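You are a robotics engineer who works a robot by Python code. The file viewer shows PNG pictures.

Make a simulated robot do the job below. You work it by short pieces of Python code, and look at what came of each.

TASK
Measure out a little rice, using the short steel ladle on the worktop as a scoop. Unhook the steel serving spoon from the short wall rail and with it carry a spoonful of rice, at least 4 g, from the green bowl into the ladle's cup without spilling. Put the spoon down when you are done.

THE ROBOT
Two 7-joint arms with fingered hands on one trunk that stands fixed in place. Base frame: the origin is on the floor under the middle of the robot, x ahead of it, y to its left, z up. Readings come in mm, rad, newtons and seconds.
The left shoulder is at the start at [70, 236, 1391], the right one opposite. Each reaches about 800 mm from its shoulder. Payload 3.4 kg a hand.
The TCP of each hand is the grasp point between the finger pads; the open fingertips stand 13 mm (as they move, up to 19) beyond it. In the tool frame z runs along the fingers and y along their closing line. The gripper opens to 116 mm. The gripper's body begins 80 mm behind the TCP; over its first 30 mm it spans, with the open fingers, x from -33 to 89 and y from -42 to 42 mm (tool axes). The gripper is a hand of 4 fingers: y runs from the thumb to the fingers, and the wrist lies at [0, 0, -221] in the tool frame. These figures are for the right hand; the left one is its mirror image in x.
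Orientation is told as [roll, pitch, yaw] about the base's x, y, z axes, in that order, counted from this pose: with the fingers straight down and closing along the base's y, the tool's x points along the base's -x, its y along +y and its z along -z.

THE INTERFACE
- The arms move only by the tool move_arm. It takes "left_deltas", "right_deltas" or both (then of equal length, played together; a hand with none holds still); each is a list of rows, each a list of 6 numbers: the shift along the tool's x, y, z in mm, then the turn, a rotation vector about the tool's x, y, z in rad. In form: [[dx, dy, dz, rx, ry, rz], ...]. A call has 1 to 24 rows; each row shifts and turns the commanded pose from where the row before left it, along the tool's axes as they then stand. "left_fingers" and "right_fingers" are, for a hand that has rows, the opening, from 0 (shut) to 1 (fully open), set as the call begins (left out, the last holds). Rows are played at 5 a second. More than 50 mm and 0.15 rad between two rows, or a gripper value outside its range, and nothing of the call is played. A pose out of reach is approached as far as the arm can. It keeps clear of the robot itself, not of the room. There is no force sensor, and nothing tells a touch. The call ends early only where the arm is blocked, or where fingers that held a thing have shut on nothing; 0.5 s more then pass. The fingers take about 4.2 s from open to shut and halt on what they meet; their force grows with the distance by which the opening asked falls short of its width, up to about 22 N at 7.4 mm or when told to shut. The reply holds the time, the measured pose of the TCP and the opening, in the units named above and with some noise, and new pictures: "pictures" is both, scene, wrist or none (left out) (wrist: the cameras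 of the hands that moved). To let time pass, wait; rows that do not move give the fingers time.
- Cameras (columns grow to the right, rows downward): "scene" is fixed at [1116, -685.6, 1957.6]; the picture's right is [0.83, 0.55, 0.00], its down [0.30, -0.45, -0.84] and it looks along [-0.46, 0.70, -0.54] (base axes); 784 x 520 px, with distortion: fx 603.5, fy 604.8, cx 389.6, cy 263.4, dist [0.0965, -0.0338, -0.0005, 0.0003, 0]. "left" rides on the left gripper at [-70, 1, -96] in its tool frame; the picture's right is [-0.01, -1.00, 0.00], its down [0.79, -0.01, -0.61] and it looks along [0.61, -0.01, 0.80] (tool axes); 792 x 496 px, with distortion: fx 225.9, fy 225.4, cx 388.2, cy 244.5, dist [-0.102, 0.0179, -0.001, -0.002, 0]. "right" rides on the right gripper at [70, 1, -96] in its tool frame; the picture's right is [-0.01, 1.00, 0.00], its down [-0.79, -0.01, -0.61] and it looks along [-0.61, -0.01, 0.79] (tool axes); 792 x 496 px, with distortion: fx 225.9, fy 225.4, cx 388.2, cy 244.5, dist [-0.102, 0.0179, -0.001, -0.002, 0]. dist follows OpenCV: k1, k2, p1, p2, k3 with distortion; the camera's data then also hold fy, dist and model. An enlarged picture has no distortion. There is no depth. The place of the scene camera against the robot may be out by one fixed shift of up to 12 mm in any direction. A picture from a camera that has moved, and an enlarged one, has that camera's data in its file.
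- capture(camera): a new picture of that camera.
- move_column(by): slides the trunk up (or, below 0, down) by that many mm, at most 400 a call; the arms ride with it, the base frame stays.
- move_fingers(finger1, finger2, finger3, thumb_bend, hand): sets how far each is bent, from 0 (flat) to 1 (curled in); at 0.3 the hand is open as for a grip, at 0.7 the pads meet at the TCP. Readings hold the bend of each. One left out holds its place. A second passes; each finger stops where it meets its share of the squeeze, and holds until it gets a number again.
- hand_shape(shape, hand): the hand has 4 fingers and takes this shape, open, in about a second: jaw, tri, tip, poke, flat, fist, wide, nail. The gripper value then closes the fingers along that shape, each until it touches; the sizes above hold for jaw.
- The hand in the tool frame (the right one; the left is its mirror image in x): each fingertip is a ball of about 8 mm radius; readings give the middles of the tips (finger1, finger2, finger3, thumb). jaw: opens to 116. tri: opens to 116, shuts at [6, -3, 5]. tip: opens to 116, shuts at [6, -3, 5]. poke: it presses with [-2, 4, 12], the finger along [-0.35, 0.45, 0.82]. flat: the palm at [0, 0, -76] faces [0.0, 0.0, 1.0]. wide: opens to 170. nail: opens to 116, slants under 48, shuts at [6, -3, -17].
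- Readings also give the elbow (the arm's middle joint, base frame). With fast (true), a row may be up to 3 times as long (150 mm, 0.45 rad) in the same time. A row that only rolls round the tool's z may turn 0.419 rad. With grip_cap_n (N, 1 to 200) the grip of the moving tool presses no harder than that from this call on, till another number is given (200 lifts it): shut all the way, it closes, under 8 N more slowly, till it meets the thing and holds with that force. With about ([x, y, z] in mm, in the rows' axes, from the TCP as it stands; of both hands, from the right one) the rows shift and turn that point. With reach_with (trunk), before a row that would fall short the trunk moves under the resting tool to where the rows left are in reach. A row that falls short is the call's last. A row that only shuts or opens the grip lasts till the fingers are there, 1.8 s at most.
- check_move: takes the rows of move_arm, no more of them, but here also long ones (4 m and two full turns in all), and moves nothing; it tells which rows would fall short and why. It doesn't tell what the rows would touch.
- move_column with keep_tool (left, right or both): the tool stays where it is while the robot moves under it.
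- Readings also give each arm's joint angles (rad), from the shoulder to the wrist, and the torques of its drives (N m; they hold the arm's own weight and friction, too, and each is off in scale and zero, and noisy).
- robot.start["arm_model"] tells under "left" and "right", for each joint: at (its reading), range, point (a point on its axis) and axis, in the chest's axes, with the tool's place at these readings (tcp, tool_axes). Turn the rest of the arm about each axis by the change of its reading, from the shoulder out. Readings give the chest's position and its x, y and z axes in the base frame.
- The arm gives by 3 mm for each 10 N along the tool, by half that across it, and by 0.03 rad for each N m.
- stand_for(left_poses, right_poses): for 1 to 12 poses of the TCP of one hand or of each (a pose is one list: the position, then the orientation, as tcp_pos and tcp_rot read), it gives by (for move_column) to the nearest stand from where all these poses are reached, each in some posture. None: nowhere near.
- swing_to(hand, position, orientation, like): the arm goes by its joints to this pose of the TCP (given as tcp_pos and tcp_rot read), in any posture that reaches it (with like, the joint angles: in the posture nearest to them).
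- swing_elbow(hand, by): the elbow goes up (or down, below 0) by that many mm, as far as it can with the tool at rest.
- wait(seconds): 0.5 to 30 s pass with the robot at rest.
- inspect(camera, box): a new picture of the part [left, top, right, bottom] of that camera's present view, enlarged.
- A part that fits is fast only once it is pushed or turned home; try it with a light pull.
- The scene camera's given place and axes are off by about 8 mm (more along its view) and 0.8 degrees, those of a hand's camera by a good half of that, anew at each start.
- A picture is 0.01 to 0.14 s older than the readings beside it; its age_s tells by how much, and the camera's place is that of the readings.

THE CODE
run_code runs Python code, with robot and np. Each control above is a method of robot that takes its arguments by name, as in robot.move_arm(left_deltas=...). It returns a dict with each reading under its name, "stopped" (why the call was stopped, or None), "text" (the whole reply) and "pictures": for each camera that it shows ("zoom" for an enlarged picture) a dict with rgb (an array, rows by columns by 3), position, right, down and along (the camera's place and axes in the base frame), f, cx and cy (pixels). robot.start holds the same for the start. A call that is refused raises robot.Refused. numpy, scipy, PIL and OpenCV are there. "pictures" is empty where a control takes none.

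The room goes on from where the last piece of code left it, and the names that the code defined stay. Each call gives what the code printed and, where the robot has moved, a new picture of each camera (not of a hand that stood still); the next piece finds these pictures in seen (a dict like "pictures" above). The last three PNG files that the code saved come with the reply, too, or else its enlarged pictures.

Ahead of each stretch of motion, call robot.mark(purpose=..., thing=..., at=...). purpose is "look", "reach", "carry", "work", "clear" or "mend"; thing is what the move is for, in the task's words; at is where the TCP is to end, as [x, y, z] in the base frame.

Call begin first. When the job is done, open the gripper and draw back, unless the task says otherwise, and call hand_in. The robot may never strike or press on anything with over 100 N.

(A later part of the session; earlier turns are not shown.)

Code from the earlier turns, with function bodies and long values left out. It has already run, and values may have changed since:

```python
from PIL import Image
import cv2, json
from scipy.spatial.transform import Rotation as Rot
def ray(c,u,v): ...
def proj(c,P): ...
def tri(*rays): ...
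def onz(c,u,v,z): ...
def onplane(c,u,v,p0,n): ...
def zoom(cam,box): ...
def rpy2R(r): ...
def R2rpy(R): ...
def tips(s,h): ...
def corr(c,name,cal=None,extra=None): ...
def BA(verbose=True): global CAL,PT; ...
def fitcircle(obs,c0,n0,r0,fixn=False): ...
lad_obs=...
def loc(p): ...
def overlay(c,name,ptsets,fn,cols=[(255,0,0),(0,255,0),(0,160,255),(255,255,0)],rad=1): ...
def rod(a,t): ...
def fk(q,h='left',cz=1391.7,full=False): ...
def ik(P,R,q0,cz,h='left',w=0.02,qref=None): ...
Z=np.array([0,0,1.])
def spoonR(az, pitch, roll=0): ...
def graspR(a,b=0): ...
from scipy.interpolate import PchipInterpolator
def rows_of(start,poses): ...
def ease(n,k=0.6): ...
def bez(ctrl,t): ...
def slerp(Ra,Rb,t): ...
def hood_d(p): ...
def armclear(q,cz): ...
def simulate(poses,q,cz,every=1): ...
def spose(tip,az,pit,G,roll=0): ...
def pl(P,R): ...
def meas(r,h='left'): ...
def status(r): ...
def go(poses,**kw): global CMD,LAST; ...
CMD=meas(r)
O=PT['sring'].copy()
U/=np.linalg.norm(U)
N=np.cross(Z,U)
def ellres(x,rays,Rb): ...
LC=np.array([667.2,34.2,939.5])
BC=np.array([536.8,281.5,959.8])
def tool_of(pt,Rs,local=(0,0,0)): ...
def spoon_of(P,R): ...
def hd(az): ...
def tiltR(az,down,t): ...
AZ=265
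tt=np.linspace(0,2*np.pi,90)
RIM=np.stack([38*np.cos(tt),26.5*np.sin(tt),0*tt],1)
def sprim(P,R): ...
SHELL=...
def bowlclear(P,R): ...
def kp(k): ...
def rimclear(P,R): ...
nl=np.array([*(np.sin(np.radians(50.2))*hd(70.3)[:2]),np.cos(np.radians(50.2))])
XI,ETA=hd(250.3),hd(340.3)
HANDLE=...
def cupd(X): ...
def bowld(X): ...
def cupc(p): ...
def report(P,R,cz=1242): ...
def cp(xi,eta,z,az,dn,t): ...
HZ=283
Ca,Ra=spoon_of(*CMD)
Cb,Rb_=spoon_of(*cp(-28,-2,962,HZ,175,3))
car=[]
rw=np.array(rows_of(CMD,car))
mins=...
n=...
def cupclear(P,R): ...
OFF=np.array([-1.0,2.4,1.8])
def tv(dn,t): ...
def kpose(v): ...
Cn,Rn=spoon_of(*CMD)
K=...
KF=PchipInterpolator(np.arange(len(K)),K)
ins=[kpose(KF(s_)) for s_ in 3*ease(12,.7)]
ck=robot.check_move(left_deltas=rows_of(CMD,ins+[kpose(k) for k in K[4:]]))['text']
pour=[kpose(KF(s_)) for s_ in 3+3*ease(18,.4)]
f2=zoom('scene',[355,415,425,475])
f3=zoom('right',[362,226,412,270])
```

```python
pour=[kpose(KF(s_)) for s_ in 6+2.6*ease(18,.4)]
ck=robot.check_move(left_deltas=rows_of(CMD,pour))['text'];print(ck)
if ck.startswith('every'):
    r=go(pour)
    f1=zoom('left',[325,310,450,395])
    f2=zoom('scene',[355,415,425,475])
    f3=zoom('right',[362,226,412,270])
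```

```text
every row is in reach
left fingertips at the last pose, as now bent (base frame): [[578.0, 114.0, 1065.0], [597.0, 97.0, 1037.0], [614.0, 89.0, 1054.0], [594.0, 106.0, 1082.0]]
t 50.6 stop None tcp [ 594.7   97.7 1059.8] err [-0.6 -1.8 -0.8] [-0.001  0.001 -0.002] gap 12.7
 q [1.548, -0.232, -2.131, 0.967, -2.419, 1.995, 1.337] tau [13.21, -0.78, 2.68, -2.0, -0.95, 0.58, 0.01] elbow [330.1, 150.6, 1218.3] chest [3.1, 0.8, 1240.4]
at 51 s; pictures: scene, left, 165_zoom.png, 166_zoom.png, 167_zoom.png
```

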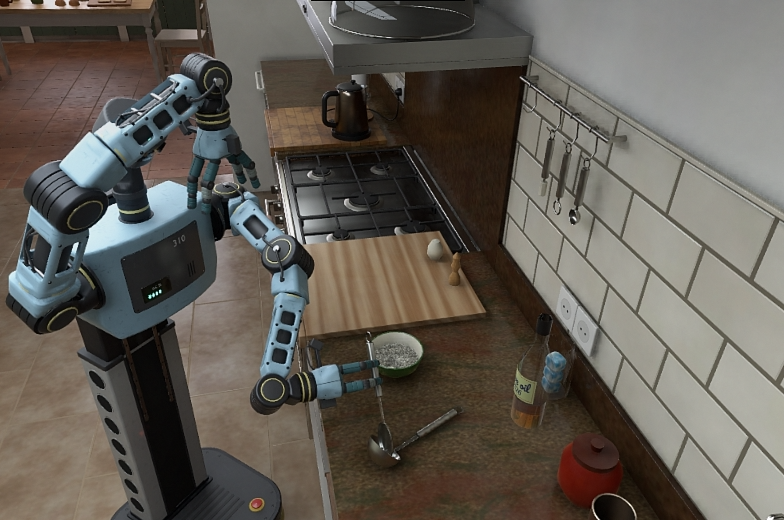

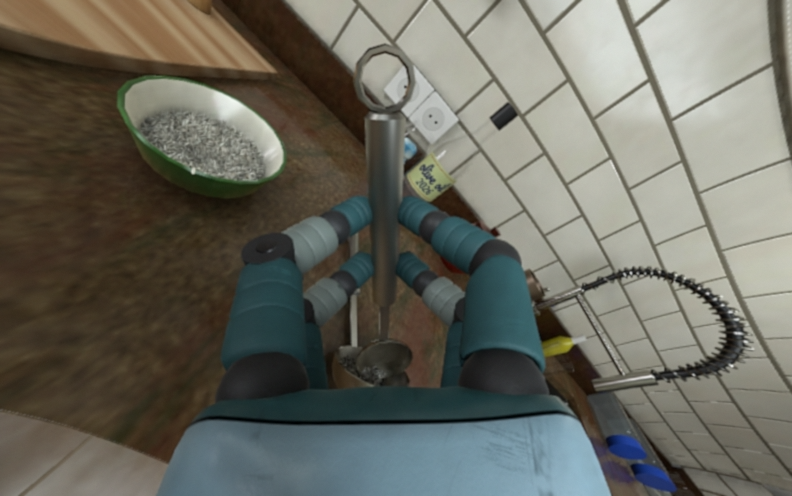

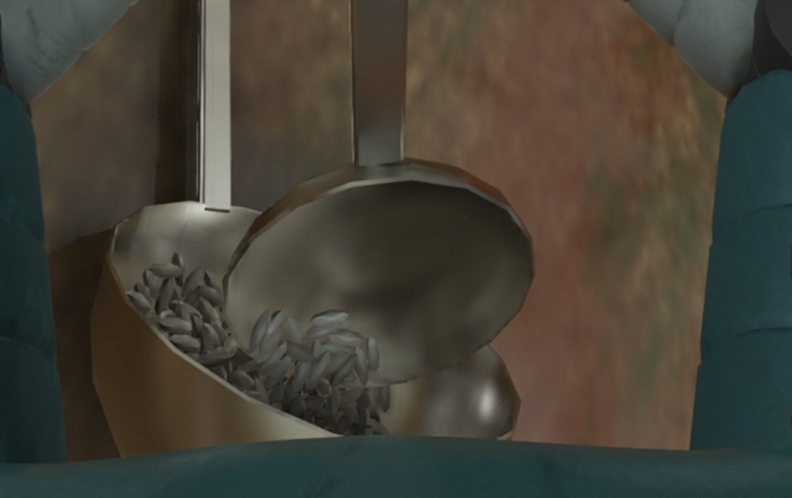

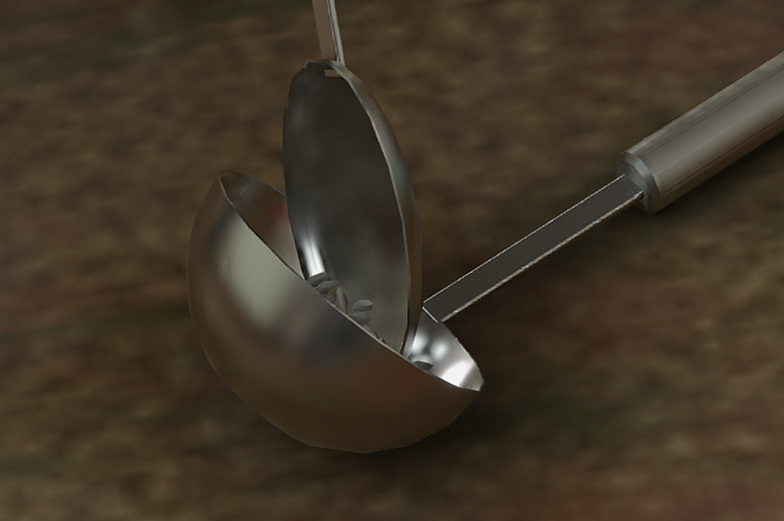

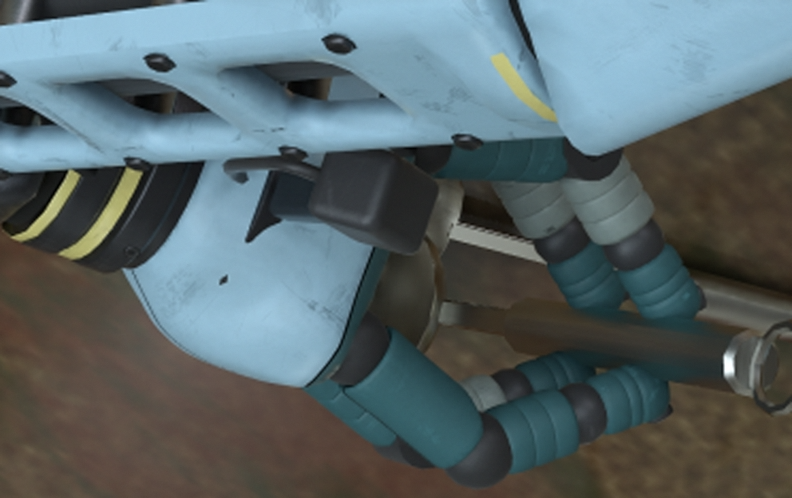

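```python
v0=KF(8.6);print(v0)
for cand in [(-3,-2,967,238,92),(-3,-2,967,236,96),(-3,-3,968,235,100),(-4,-3,968,232,100),(-4,-3,968,238,100)]:
    v1=np.r_[cand[:3],tv(*cand[3:])]
    pp=[kpose(v0+(v1-v0)*t) for t in ease(9,.4)]
    print(cand,report(pp[-1][0]-OFF,pp[-1][1]),min(cupclear(p-OFF,R) for p,R in pp).round(1),robot.check_move(left_deltas=rows_of(CMD,pp))['text'].split('\nleft fingertips')[0])
    simulate(pp,np.array(r['left_joint angles']),1242,20)
```

```text
[ -2.296  -1.    959.408   1.221  -0.685   0.   ]
(-3, -2, 967, 238, 92) c [ -3.  -2. 967.] low [ -2.   9. 934.] cup 8.0 bowl 143.8 reach 544 6.6 every row is in reach
0 [ 594.   99. 1061.] [ 1.54 -0.24 -2.15  0.94 -2.43  1.98  1.33] err 0.000 elbow [ 329.  147. 1217.] reach 541 hood 335
8 [ 583.   89. 1065.] [ 1.55 -0.35 -2.39  0.93 -2.34  2.01  1.45] err 0.000 elbow [ 320.  123. 1217.] reach 542 hood 337
(-3, -2, 967, 236, 96) c [ -3.  -2. 967.] low [ -3.  10. 935.] cup 7.7 bowl 141.5 reach 541 6.5 every row is in reach
0 [ 594.   99. 1061.] [ 1.54 -0.24 -2.15  0.94 -2.43  1.99  1.34] err 0.000 elbow [ 329.  148. 1217.] reach 540 hood 335
8 [ 578.   88. 1062.] [ 1.56 -0.39 -2.49  0.95 -2.31  2.01  1.54] err 0.000 elbow [ 317.  117. 1216.] reach 539 hood 337
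(-3, -3, 968, 235, 100) c [ -3.  -3. 968.] low [ -5.  10. 936.] cup 8.6 bowl 141.3 reach 543 6.6 every row is in reach
0 [ 593.   98. 1061.] [ 1.53 -0.24 -2.15  0.94 -2.44  1.99  1.34] err 0.000 elbow [ 329.  147. 1216.] reach 540 hood 335
7 [ 575.   87. 1060.] [ 1.55 -0.4  -2.54  0.95 -2.3   2.01  1.56] err 0.015 elbow [ 315.  115. 1212.] reach 540 hood 337
8 [ 573.   86. 1060.] [ 1.54 -0.4  -2.56  0.94 -2.31  2.01  1.57] err 0.033 elbow [ 315.  115. 1209.] reach 540 hood 337
(-4, -3, 968, 232, 100) c [ -4.  -3. 968.] low [ -6.  10. 937.] cup 8.0 bowl 129.2 reach 530 6.5 every row is in reach
0 [ 593.   99. 1060.] [ 1.54 -0.24 -2.15  0.96 -2.44  1.99  1.35] err 0.000 elbow [ 330.  149. 1217.] reach 539 hood 335
8 [ 573.   95. 1055.] [ 1.57 -0.38 -2.57  1.05 -2.32  2.01  1.69] err 0.017 elbow [ 319.  121. 1218.] reach 528 hood 337
(-4, -3, 968, 238, 100) c [ -4.  -3. 968.] low [ -7.   8. 936.] cup 10.7 bowl 149.1 reach 556 6.7 left hand would fall short: row 7, 8 (row 7: joint 2, 6 at its end (1 is at the shoulder); short by 3.0 mm and 0.035 rad; another posture of the arm reaches the last pose; with reach_with the robot looks for a place from which the rows are in reach)
0 [ 594.   98. 1061.] [ 1.53 -0.25 -2.15  0.93 -2.43  1.99  1.33] err 0.000 elbow [ 329.  146. 1216.] reach 542 hood 335
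6 [ 579.   82. 1065.] [ 1.51 -0.4  -2.47  0.84 -2.34  2.01  1.43] err 0.025 elbow [ 313.  113. 1204.] reach 550 hood 337
7 [ 577.   80. 1065.] [ 1.49 -0.4  -2.49  0.82 -2.37  2.01  1.43] err 0.048 elbow [ 312.  114. 1198.] reach 552 hood 337
8 [ 575.   79. 1065.] [ 1.47 -0.4  -2.5   0.81 -2.39  2.01  1.42] err 0.065 elbow [ 312.  114. 1194.] reach 553 hood 337
at 51 s; pictures: scene
```

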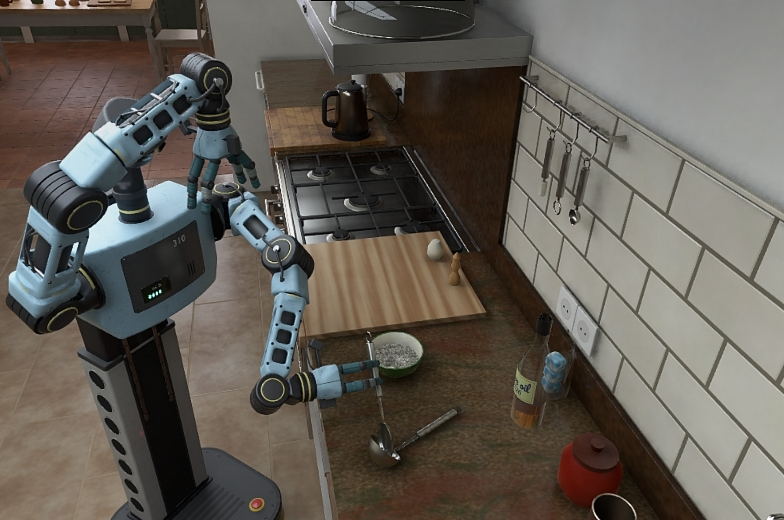

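```python
v1=np.r_[-2,-2,965,tv(236,95)]
pp=[kpose(v0+(v1-v0)*t) for t in ease(9,.4)]
ck=robot.check_move(left_deltas=rows_of(CMD,pp))['text'];print(ck,min(cupclear(p-OFF,R) for p,R in pp))
if ck.startswith('every'):
    robot.mark(purpose='work',thing="rice (pour into the ladle's cup)",at=pp[-1][0].round().tolist())
    r=go(pp)
    f1=zoom('left',[315,310,440,395])
    f2=zoom('scene',[355,415,425,475])
    f3=zoom('right',[362,226,412,270])
```

```text
every row is in reach
left fingertips at the last pose, as now bent (base frame): [[561.0, 104.0, 1064.0], [585.0, 90.0, 1038.0], [597.0, 78.0, 1055.0], [574.0, 91.0, 1082.0]] 6.396349015613681
t 53.6 stop None tcp [ 576.8   87.4 1059.3] err [-1.9 -1.3 -0.4] [-0.001  0.003  0.003] gap 12.7
 q [1.569, -0.377, -2.471, 0.981, -2.299, 2.018, 1.546] tau [12.42, -0.62, 1.58, -3.03, -0.73, 0.72, 0.1] elbow [319.3, 117.8, 1217.2] chest [2.6, -0.3, 1240.9]
at 54 s; pictures: scene, left, 177_zoom.png, 178_zoom.png, 179_zoom.png
```

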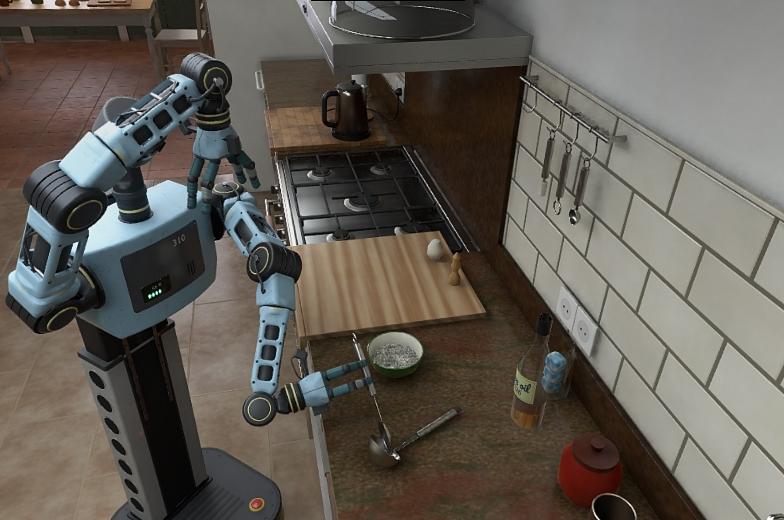

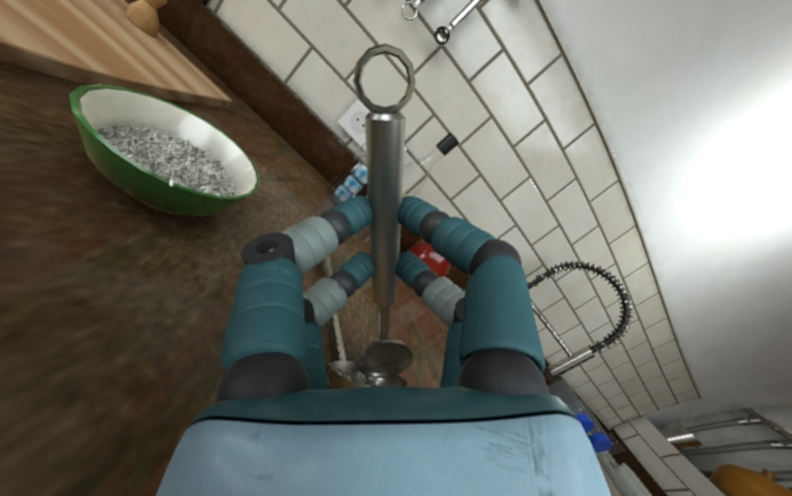

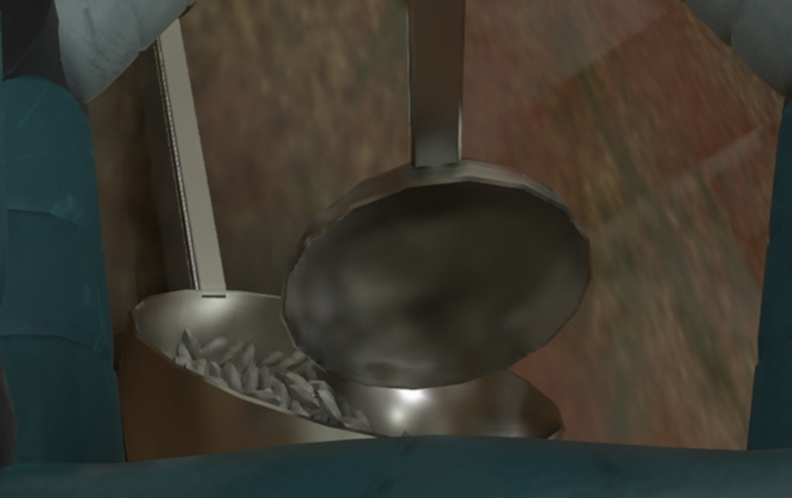

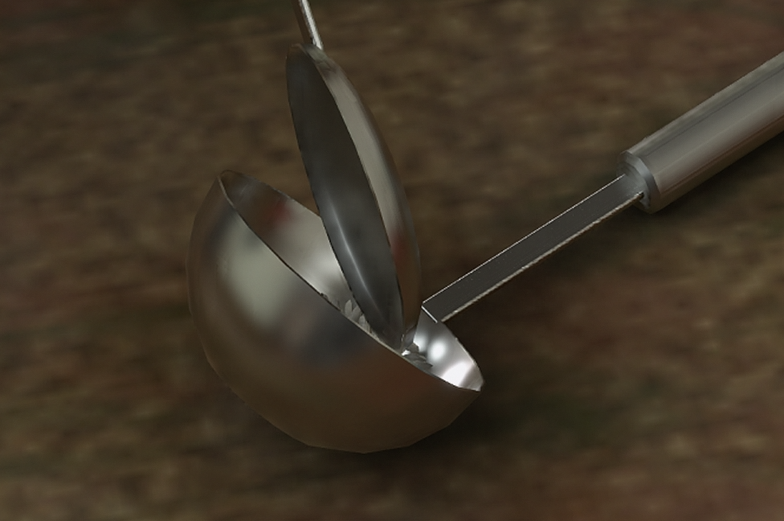

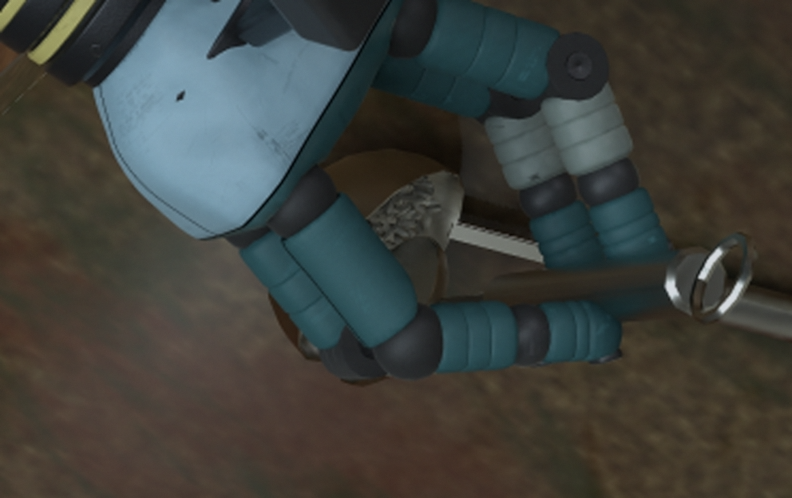

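```python
SP2=np.vstack([RIM[::4],HANDLE[::15],[[-x,0,0] for x in range(38,86,8)],[[-222,0,0]]])
HB=np.array([[x-136,y,0] for x in(-30,-19,0,19,30) for y in(-53,53)])
res_=[]
for az in range(230,345,5):
    Rs=spoonR(az,0)
    for x in range(420,700,8):
        for y in range(60,520,8):
            C=np.array([x,y,913.])+136*Rs[:,0];P,R=tool_of(C,Rs)
            reach=np.linalg.norm(P-221.4*R[:,2]-[72,237,1242])
            if reach>564: continue
            X=C+SP2@Rs.T;H=C+HB@Rs.T;A=np.vstack([X,H]);A[:,2]=909
            db=np.linalg.norm(A[:,:2]-BC[:2],axis=1).min()-70
            dl=np.linalg.norm(A[:,:2]-LC[:2],axis=1).min()-40
            a,b=PT['lneck'],PT['lring'];t=np.clip((A-a)@(b-a)/((b-a)@(b-a)),0,1);dh=np.linalg.norm(A-a-np.outer(t,b-a),axis=1).min()-12
            de=((X-O)@N).min()+581;dbd=((X-O)@U).min()-88
            res_.append((min(db,min(dl,dh)-8,de-12,dbd),az,x,y,db,dl,dh,de,dbd,reach))
res_.sort(reverse=True)
for v in res_[:14]: print(np.round(v))
```

```text
[ 23. 320. 452. 156.  28.  40.  74.  35.  88. 395.]
[ 23. 320. 444. 164.  27.  50.  82.  35.  77. 386.]
[ 23. 320. 460. 148.  29.  31.  66.  35.  99. 405.]
[ 23. 320. 436. 172.  26.  60.  91.  35.  65. 377.]
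[ 23. 320. 428. 180.  25.  70. 100.  35.  54. 368.]
[ 23. 320. 420. 188.  24.  81. 109.  35.  43. 359.]
[ 23. 320. 460. 156.  23.  32.  66.  41.  93. 403.]
[ 22. 320. 452. 164.  22.  42.  74.  41.  82. 394.]
[ 22. 325. 452. 164.  22.  39.  67.  34.  83. 395.]
[ 21. 315. 468. 148.  21.  30.  68.  35. 104. 411.]
[ 21. 340. 604. 412.  23. 271.  87. 298.  21. 561.]
[ 21. 325. 612. 404.  21. 229.  45. 317.  26. 564.]
[ 21. 320. 444. 172.  21.  52.  83.  41.  71. 385.]
[ 20. 315. 428. 188.  20.  78. 109.  35.  48. 366.]
at 54 s; pictures: none, as the robot has not moved
```

```python
PAZ=330;RsP=spoonR(PAZ,0)
CP=np.array([606,406,913.])+136*RsP[:,0]
Pend,Rend=tool_of(CP+12*Z,RsP)
Cn,Rn=spoon_of(*CMD)
out=[]
for t in ease(28,.7):
    u=np.clip((t-0.03)/0.8,0,1);u=0.5*u+0.5*(3*u*u-2*u**3)
    out.append((bez([CMD[0],CMD[0]-55*XI+55*Z-10*ETA,Pend+[0,5,190],Pend],t),slerp(CMD[1],Rend,u)))
pile=np.array([np.r_[(LC+4*XI)[:2]+24*np.array([np.cos(a),np.sin(a)]),910] for a in tt[::6]])
camL=corr(seen['left'],'left');Pm,Rm=meas(r)
im=np.ascontiguousarray(seen['left']['rgb'].copy())
for i,(P,R) in enumerate(out):
    uv=proj(camL,Pm+((pile-P)@R)@Rm.T)
    cam=P+R@[-70,1,-96];v=cam-LC
    print(i,P.round(),report(P-OFF,R),uv.mean(0).round(),'dist %.0f off-axis %.0f'%(np.linalg.norm(v),np.degrees(np.arccos(v@nl/np.linalg.norm(v)))))
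    if i%2==0 and i>6: cv2.polylines(im,[uv.round().astype(np.int32)],True,(255,0,0));cv2.putText(im,str(i),tuple(uv.mean(0).astype(int)),0,.35,(255,255,0))
Image.fromarray(im).save('o1.png')
rw=np.array(rows_of(CMD,out));print(np.linalg.norm(rw[:,:3],axis=1).max(),np.linalg.norm(rw[:,3:],axis=1).max())
print(robot.check_move(left_deltas=rows_of(CMD,out[:19]+out[19::2]))['text'])
```

```text
0 [ 579.   91. 1062.] c [ -4.  -2. 967.] low [ -4.  10. 935.] cup 8.7 bowl 139.8 reach 539 [349. 396.] dist 247 off-axis 77
1 [ 580.   95. 1065.] c [ -8.  -3. 970.] low [ -8.   9. 938.] cup 12.2 bowl 138.6 reach 536 [348. 400.] dist 249 off-axis 76
2 [ 580.  100. 1068.] c [-11.  -4. 974.] low [-10.   9. 942.] cup 16.2 bowl 137.0 reach 533 [345. 404.] dist 251 off-axis 74
3 [ 581.  106. 1072.] c [-16.  -4. 980.] low [-14.   8. 947.] cup 21.6 bowl 134.8 reach 528 [342. 408.] dist 255 off-axis 72
4 [ 582.  115. 1076.] c [-22.  -5. 985.] low [-19.   5. 953.] cup 28.7 bowl 131.8 reach 523 [337. 412.] dist 259 off-axis 70
5 [ 583.  125. 1080.] c [-29.  -6. 992.] low [-25.   5. 960.] cup 37.2 bowl 128.0 reach 517 [331. 416.] dist 264 off-axis 67
6 [ 584.  138. 1084.] c [-38.  -7. 999.] low [-31.   4. 968.] cup 47.4 bowl 123.6 reach 511 [324. 420.] dist 270 off-axis 64
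7 [ 586.  152. 1087.] c [ -48.   -9. 1006.] low [-40.   1. 976.] cup 59.2 bowl 118.8 reach 504 [316. 423.] dist 278 off-axis 60
8 [ 587.  169. 1089.] c [ -61.  -11. 1014.] low [-50.  -0. 984.] cup 72.7 bowl 114.0 reach 497 [306. 424.] dist 287 off-axis 57
9 [ 589.  187. 1091.] c [ -76.  -13. 1021.] low [-62.  -3. 994.] cup 78.8 bowl 109.3 reach 491 [295. 424.] dist 298 off-axis 53
10 [ 591.  207. 1091.] c [ -92.  -15. 1029.] low [ -76.   -4. 1003.] cup 84.8 bowl 105.3 reach 487 [282. 420.] dist 310 off-axis 49
11 [ 592.  228. 1090.] c [-110.  -17. 1035.] low [ -92.   -8. 1012.] cup 92.9 bowl 102.0 reach 483 [270. 414.] dist 324 off-axis 46
12 [ 594.  249. 1088.] c [-130.  -19. 1041.] low [-109.   -9. 1020.] cup 101.1 bowl 99.1 reach 483 [258. 406.] dist 338 off-axis 43
13 [ 596.  270. 1084.] c [-151.  -22. 1045.] low [-129.  -10. 1027.] cup 108.2 bowl 96.0 reach 484 [247. 395.] dist 354 off-axis 40
14 [ 597.  291. 1078.] c [-173.  -25. 1047.] low [-149.  -14. 1032.] cup 113.1 bowl 91.8 reach 489 [237. 383.] dist 369 off-axis 38
15 [ 599.  311. 1070.] c [-195.  -28. 1047.] low [-169.  -16. 1035.] cup 115.7 bowl 86.1 reach 495 [229. 370.] dist 383 off-axis 36
16 [ 600.  330. 1061.] c [-216.  -31. 1044.] low [-190.  -20. 1035.] cup 115.5 bowl 79.0 reach 504 [223. 358.] dist 397 off-axis 35
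17 [ 602.  347. 1050.] c [-236.  -34. 1038.] low [-209.  -22. 1032.] cup 112.4 bowl 71.2 reach 513 [217. 348.] dist 409 off-axis 35
18 [ 603.  361. 1038.] c [-253.  -37. 1031.] low [-227.  -24. 1027.] cup 108.5 bowl 63.1 reach 523 [212. 340.] dist 419 off-axis 35
19 [ 604.  374. 1025.] c [-269.  -39. 1021.] low [-242.  -26. 1019.] cup 104.5 bowl 55.0 reach 532 [208. 335.] dist 427 off-axis 36
20 [ 604.  384. 1011.] c [-281.  -42. 1009.] low [-255.  -30. 1009.] cup 99.6 bowl 48.9 reach 540 [203. 332.] dist 433 off-axis 37
21 [605. 393. 996.] c [-290.  -44.  995.] low [-283.   -6.  995.] cup 92.4 bowl 45.5 reach 545 [196. 338.] dist 435 off-axis 38
22 [605. 399. 981.] c [-295.  -45.  980.] low [-289.   -8.  980.] cup 84.4 bowl 43.1 reach 548 [188. 348.] dist 436 off-axis 39
23 [606. 403. 967.] c [-299.  -46.  966.] low [-293.   -9.  966.] cup 77.1 bowl 39.3 reach 550 [181. 358.] dist 435 off-axis 40
24 [606. 405. 954.] c [-302.  -47.  953.] low [-295.  -10.  953.] cup 71.0 bowl 34.7 reach 553 [174. 367.] dist 434 off-axis 41
25 [606. 406. 942.] c [-303.  -47.  941.] low [-296.  -10.  941.] cup 66.3 bowl 29.8 reach 555 [168. 376.] dist 432 off-axis 42
26 [606. 407. 932.] c [-303.  -47.  931.] low [-296.  -10.  931.] cup 62.9 bowl 25.0 reach 556 [163. 384.] dist 430 off-axis 43
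27 [606. 406. 924.] c [-303.  -47.  923.] low [-296.  -10.  923.] cup 60.6 bowl 21.3 reach 558 [159. 390.] dist 428 off-axis 44
21.75123213154076 0.1346447062716598
every row is in reach
left fingertips at the last pose, as now bent (base frame): [[582.0, 405.0, 919.0], [615.0, 386.0, 919.0], [627.0, 407.0, 921.0], [594.0, 427.0, 920.0]]
at 54 s; pictures: scene, o1.png
```

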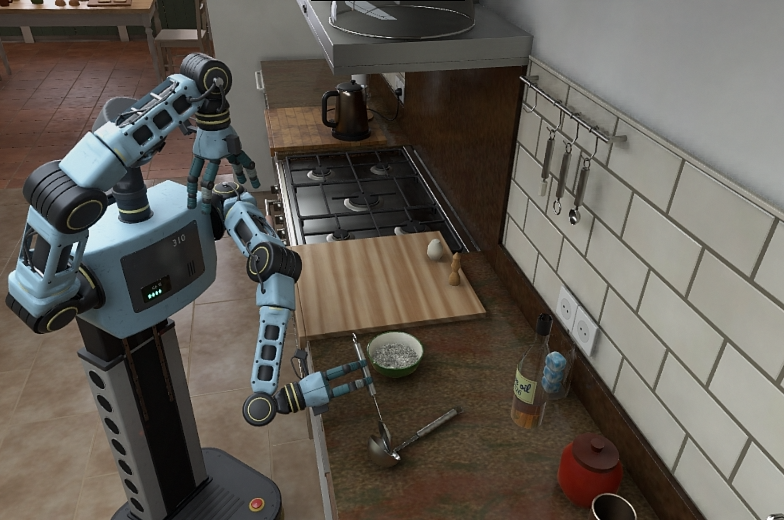

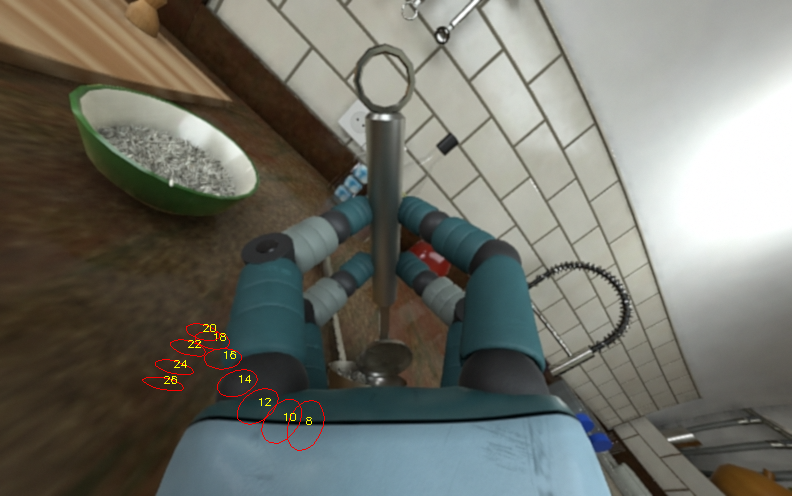

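```python
def outp(t,S0=CMD):
    u=np.clip((t-0.03)/0.8,0,1);u=0.85*u+0.15*(3*u*u-2*u**3)
    return (bez([S0[0],S0[0]-55*XI+55*Z-10*ETA,Pend+[0,5,190],Pend],t),slerp(S0[1],Rend,u))
o1=[outp(t) for t in 0.84*ease(22,.7)]
rw=np.array(rows_of(CMD,o1));mc=min(cupclear(p-OFF,R) for p,R in o1);print(np.linalg.norm(rw[:,3:],axis=1).max(),mc)
ck=robot.check_move(left_deltas=rw.tolist())['text'];print(ck)
if ck.startswith('every') and mc>6 and np.linalg.norm(rw[:,3:],axis=1).max()<.149:
    robot.mark(purpose='carry',thing='steel serving spoon (put down on the worktop)',at=[606,406,912])
    r=go(o1,pictures='wrist')
    uv=proj(corr(r['pictures']['left'],'left'),LC)[0]
    f1=zoom('left',[uv[0]-50,uv[1]-36,uv[0]+50,uv[1]+30])
    f2=zoom('scene',[340,320,480,485])
    f3=zoom('right',[362,226,412,270])
```

```text
0.12469406939471442 9.034896856716065
every row is in reach
left fingertips at the last pose, as now bent (base frame): [[581.0, 388.0, 996.0], [613.0, 369.0, 996.0], [625.0, 390.0, 998.0], [593.0, 410.0, 998.0]]
t 59.1 stop None tcp [ 603.5  391.3 1000.3] err [-1.3  1.4 -1. ] [ 0.     0.    -0.002] gap 12.6
 q [1.648, 0.757, -1.789, 0.953, -1.489, 1.438, 1.234] tau [14.66, -1.15, 4.68, -0.84, -0.08, 0.1, 0.08] elbow [286.4, 404.5, 1250.0] chest [4.0, 2.9, 1240.7]
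at 59 s; pictures: scene, left, 185_zoom.png, 186_zoom.png, 187_zoom.png
```

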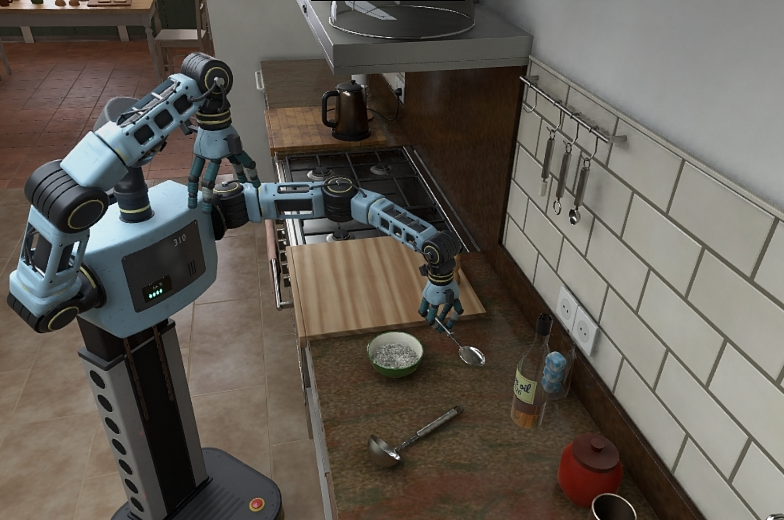

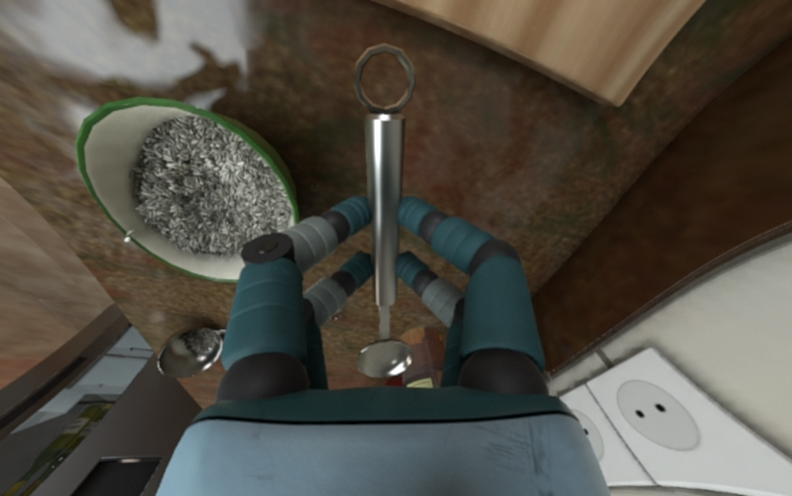

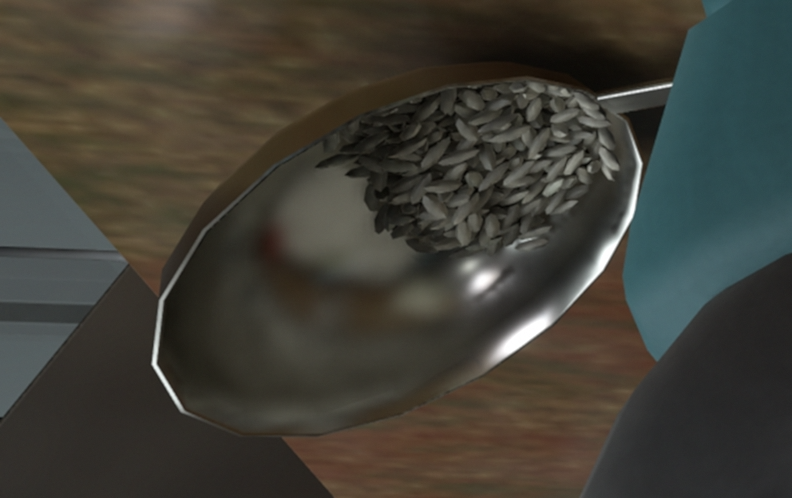

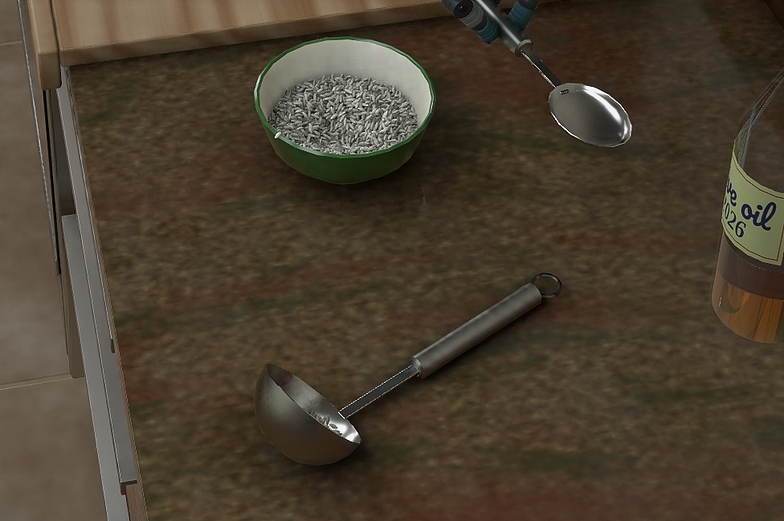

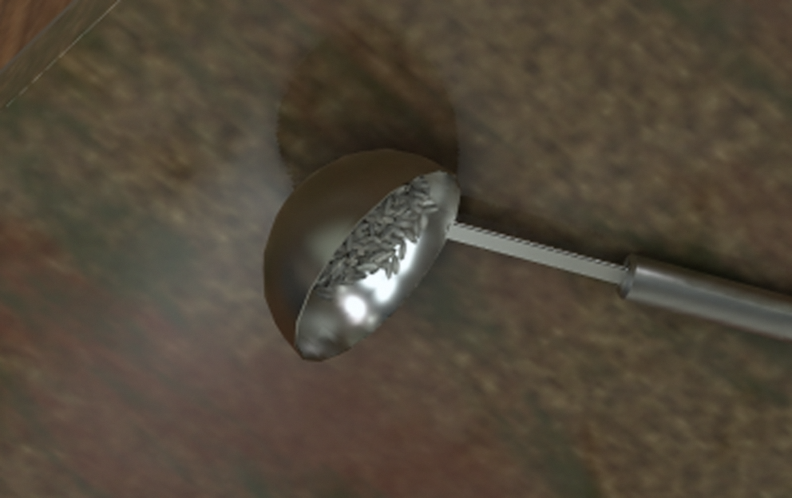

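```python
def onsphere(c,u,v,Cc,R):
    o,d=ray(c,u,v);b=(Cc-o)@d;disc=b*b-((Cc-o)@(Cc-o)-R*R);return o+d*(b+np.sqrt(max(disc,0)))
rimL=[(156,360),(162,298),(205,228),(275,165),(360,117),(450,86),(525,77),(580,88),(625,118),(640,165),(630,220),(590,285),(520,350),(430,402),(330,433),(245,434),(183,412)]
rimR=[(442,172),(457,183),(458,212),(428,275),(390,320),(350,350),(315,360),(297,345),(300,310),(325,265),(365,215),(410,181)]
xx,nn,rr=fitcircle([lad_obs[0],('left',f1,rimL),('right',f3,rimR)],LC,nl,39);print(xx,rr.round(1))
edgeL=[(322,150),(350,172),(370,200),(385,230),(420,247),(470,251),(520,247),(555,220),(585,190),(612,165),(608,125)]
edgeR=[(425,185),(432,207),(420,238),(400,268),(365,279),(325,292)]
E=np.array([onsphere(corr(f1,'left'),*p,xx[:3],37.5) for p in edgeL]+[onsphere(corr(f3,'right'),*p,xx[:3],37.5) for p in edgeR])
print(np.array([cupc(p) for p in E]).round(1))
m=E.mean(0);nrm=np.linalg.svd(E-m)[2][2];nrm*=np.sign(nrm[2]);h=38-(xx[:3]-m)@nrm
print('slope',np.degrees(np.arccos(nrm[2])),'depth',h,'ml',np.pi*h*h*(3*38-h)/3/1000)
f4=zoom('left',[170,322,225,358])
Image.fromarray((255*(f4['rgb']/255.)**0.6).astype(np.uint8)).save('o1.png')
```

```text
[667.974  34.777 937.924  39.342   0.868   1.243] [ 0.3  1.2  1.1  0.9  0.1  0.4  0.  -0.9 -0.5 -0.6 -0.7 -1.1 -1.  -0.9 -0.5 -0.2 -0.1 -0.2  0.2  0.7  0.6  0.8  0.2  0.1  0.1  0.1 -0.1 -0.2 -0.6 -0.3 -0.5
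 -2.  -1.3 -0.4 -0.1 -0.2  0.   1.3  1.8  1.2  1.2  0.6]
[[ 26.9 -13.4 916.8]
 [ 29.6  -2.7 916.2]
 [ 30.6   6.4 918.3]
 [ 30.4  13.9 921.9]
 [ 26.7  21.3 923.2]
 [ 19.6  27.9 922.3]
 [ 10.7  31.9 921. ]
 [  3.8  30.7 916.1]
 [ -3.9  27.1 911.6]
 [-13.7  21.5 909.6]
 [-19.2   9.6 906.6]
 [-10.7 -12.4 904.1]
 [-16.2  -4.2 904. ]
 [-16.5   9.3 905. ]
 [-13.3  21.2 909.2]
 [ -2.6  27.7 912.1]
 [ 10.6  31.6 920.2]]
slope 20.5108316870613 depth 11.142573790559858 ml 13.3731990397404
at 59 s; pictures: o1.png
```

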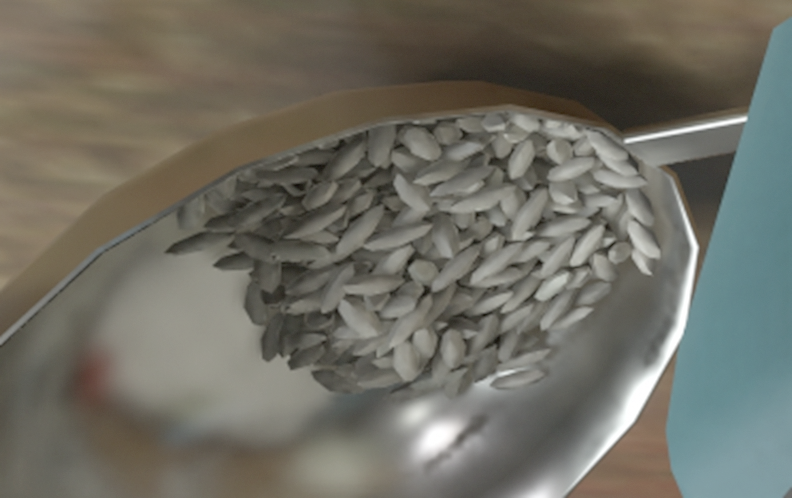

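```python
Pd=Pend.copy();Pd[2]=915.6
P0=CMD[0]
ts=[.07,.2,.37,.55,.71,.83,.915,.965,.99,1]
dn=[(bez([P0,np.r_[Pd[:2],970],Pd],t),Rend) for t in ts]
print([report(*p) for p in dn[3::3]])
ck=robot.check_move(left_deltas=rows_of(CMD,dn))['text'];print(ck)
if ck.startswith('every'):
    robot.mark(purpose='carry',thing='steel serving spoon (put down on the worktop)',at=Pd.round().tolist())
    r=go(dn);print(r['left_fingertips'])
    f1=zoom('left',[345,325,425,390])
    f2=zoom('scene',[400,320,500,400])
```

```text
['c [-302.  -48.  961.] low [-295.  -11.  961.] cup 76.2 bowl 38.7 reach 551', 'c [-305.  -49.  926.] low [-298.  -12.  926.] cup 63.5 bowl 23.4 reach 557', 'c [-305.  -49.  917.] low [-298.  -12.  917.] cup 61.7 bowl 19.0 reach 559']
every row is in reach
left fingertips at the last pose, as now bent (base frame): [[582.0, 405.0, 911.0], [615.0, 386.0, 911.0], [627.0, 407.0, 912.0], [594.0, 427.0, 912.0]]
t 61.5 stop None tcp [603.8 406.1 914.7] err [-2.3 -0.4 -0.9] [ 0.     0.    -0.002] gap 12.6
 q [1.47, 0.696, -1.789, 0.792, -1.484, 1.278, 1.147] tau [13.92, -0.04, 3.8, -0.95, -0.11, -0.06, 0.01] elbow [296.7, 390.0, 1211.0] chest [4.0, 2.8, 1240.7]
[[-18.6, 12.0, 4.8], [19.4, 12.0, 4.1], [19.1, -11.5, 4.0], [-19.7, -13.4, 4.4]]
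at 61 s; pictures: scene, left, 192_zoom.png, 193_zoom.png
```

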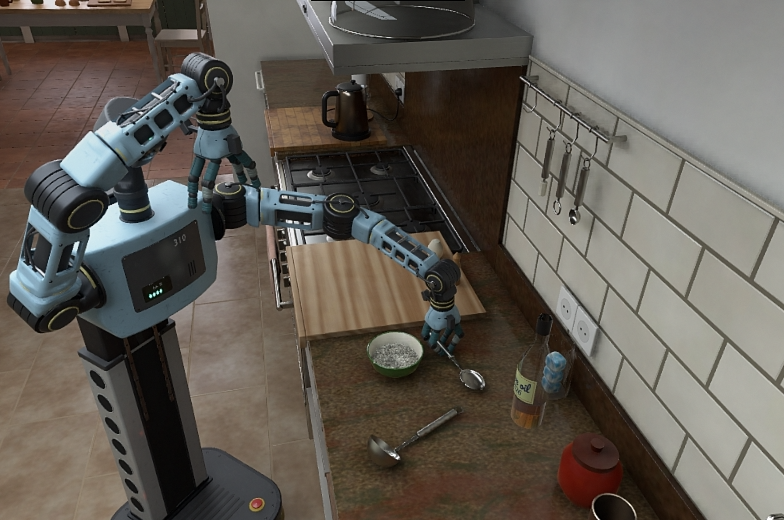

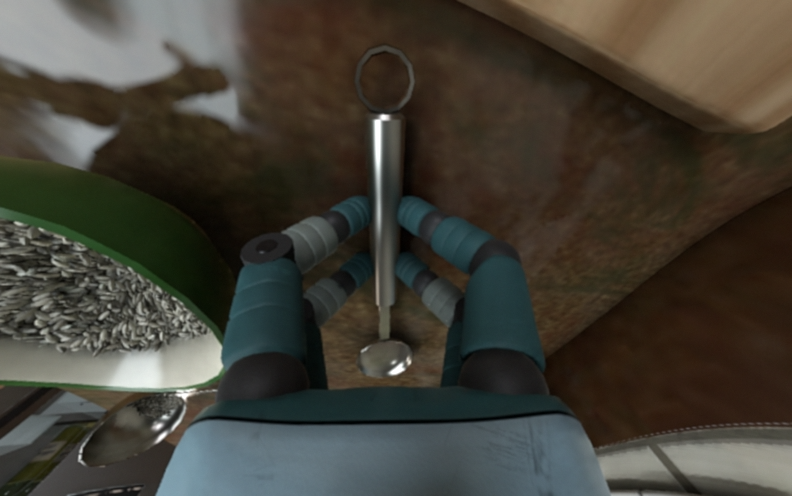

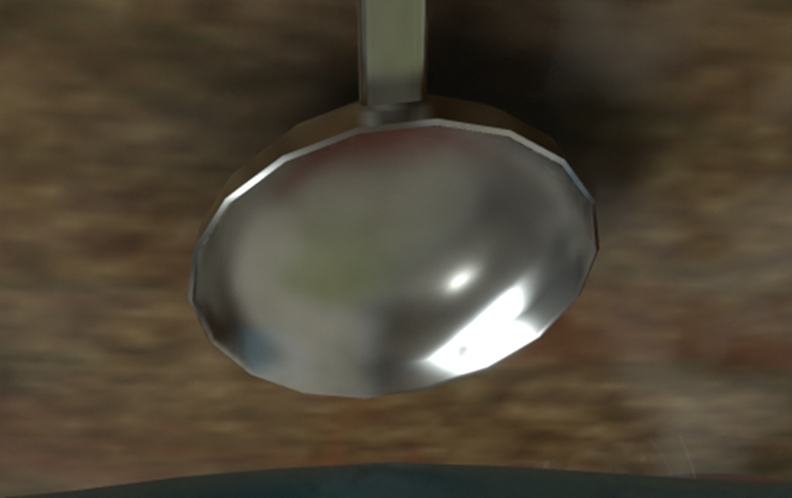

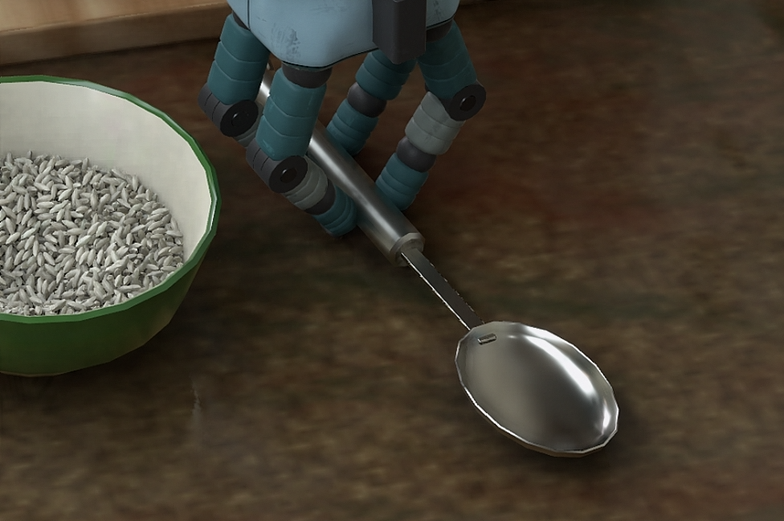

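```python
Pup=Pd+[-90,-10,210]
robot.mark(purpose='clear',thing='steel serving spoon',at=Pup.round().tolist())
r=go([(Pd,Rend)],left_fingers=0.26)
upp=[(bez([Pd,Pd+[-3,-4,110],Pd+[-15,-5,170],Pup],t),Rend) for t in ease(11,.6)]
print(robot.check_move(left_deltas=rows_of(CMD,upp))['text'])
r=go(upp[:5])
r=go(upp[5:],left_fingers=1.0)
f1=zoom('scene',[330,310,520,485])
f2=zoom('right',[350,180,520,290])
f3=zoom('scene',[490,60,660,240])
```

```text
t 62.5 stop None tcp [604.  406.  915.2] err [-2.1 -0.5 -0.4] [-0.001 -0.001 -0.002] gap 31.9
 q [1.47, 0.698, -1.789, 0.794, -1.484, 1.278, 1.147] tau [13.29, 0.2, 3.56, -0.8, -0.12, 0.06, 0.05] elbow [298.4, 390.7, 1212.5] chest [3.8, 2.7, 1240.7]
every row is in reach
left fingertips at the last pose, as now bent (base frame): [[487.0, 385.0, 1120.0], [520.0, 366.0, 1121.0], [543.0, 406.0, 1124.0], [510.0, 425.0, 1123.0]]
t 64.1 stop None tcp [ 592.5  401.2 1035.1] err [ 0.3 -1.1  0.6] [ 0.001 -0.    -0.003] gap 32.2
 q [1.702, 0.822, -1.754, 1.021, -1.51, 1.51, 1.239] tau [13.46, -1.53, 4.66, -0.68, -0.06, 0.12, 0.0] elbow [276.6, 417.2, 1262.4] chest [3.7, 2.7, 1240.7]
t 65.8 stop None tcp [ 515.4  395.2 1125.6] err [-0.7 -1.3  0. ] [-0.    -0.002 -0.003] gap 115.8
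 q [1.932, 1.082, -1.73, 1.456, -1.487, 1.726, 1.408] tau [10.96, -3.24, 5.49, -0.69, -0.05, 0.13, 0.02] elbow [213.7, 463.0, 1289.4] chest [2.8, 1.5, 1240.0]
at 66 s; pictures: scene, left, 199_zoom.png, 200_zoom.png, 201_zoom.png
```

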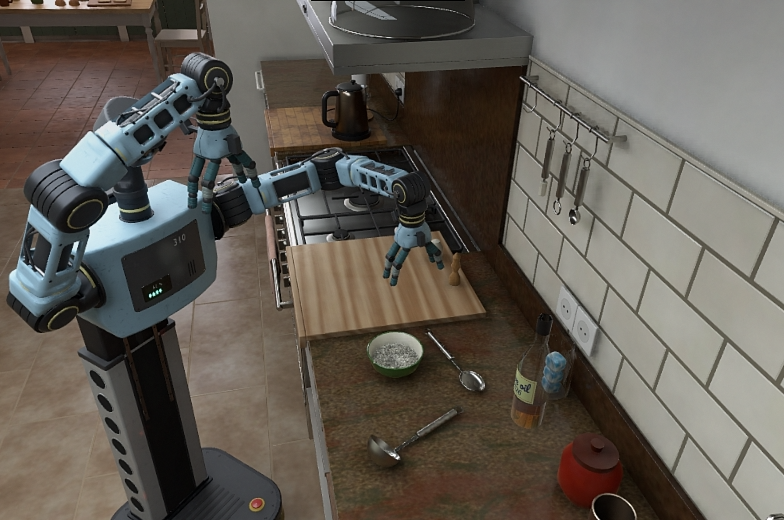

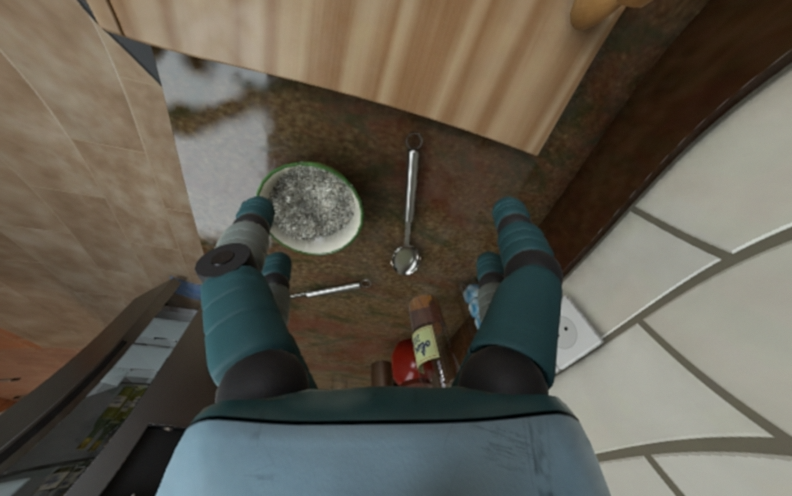

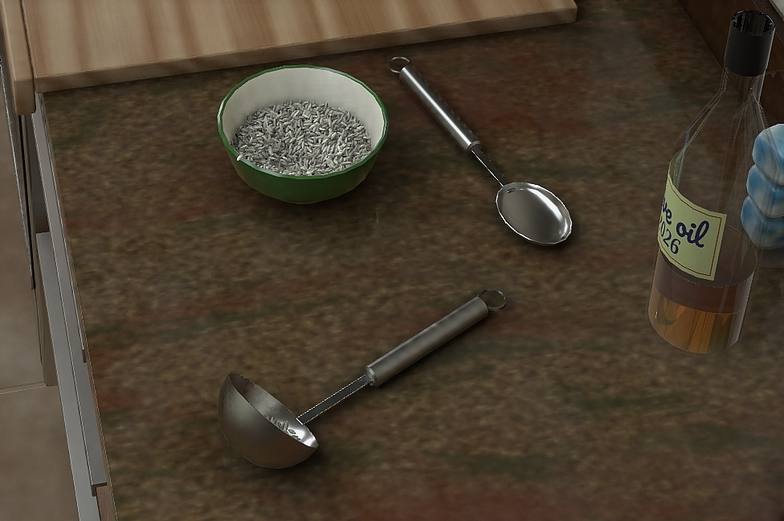

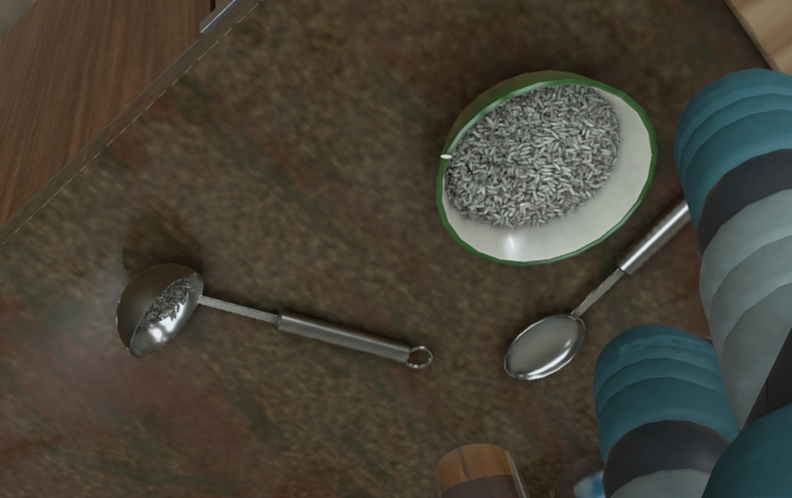

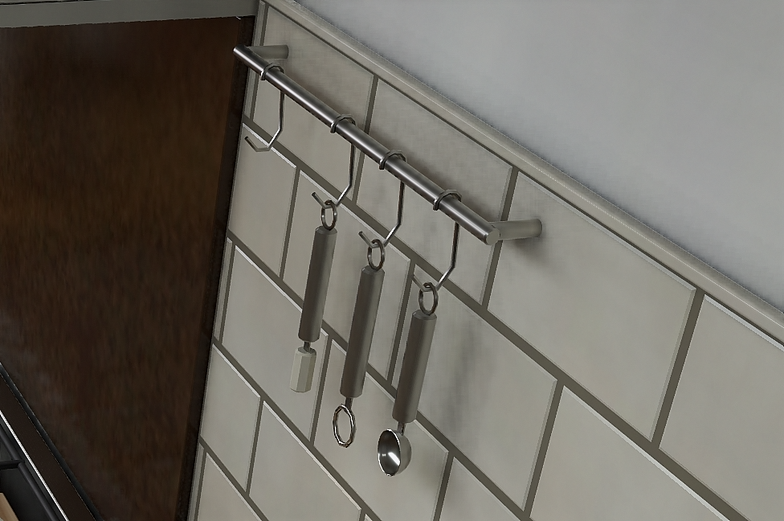

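Request:
hand_in()

```text
Handed in.
```

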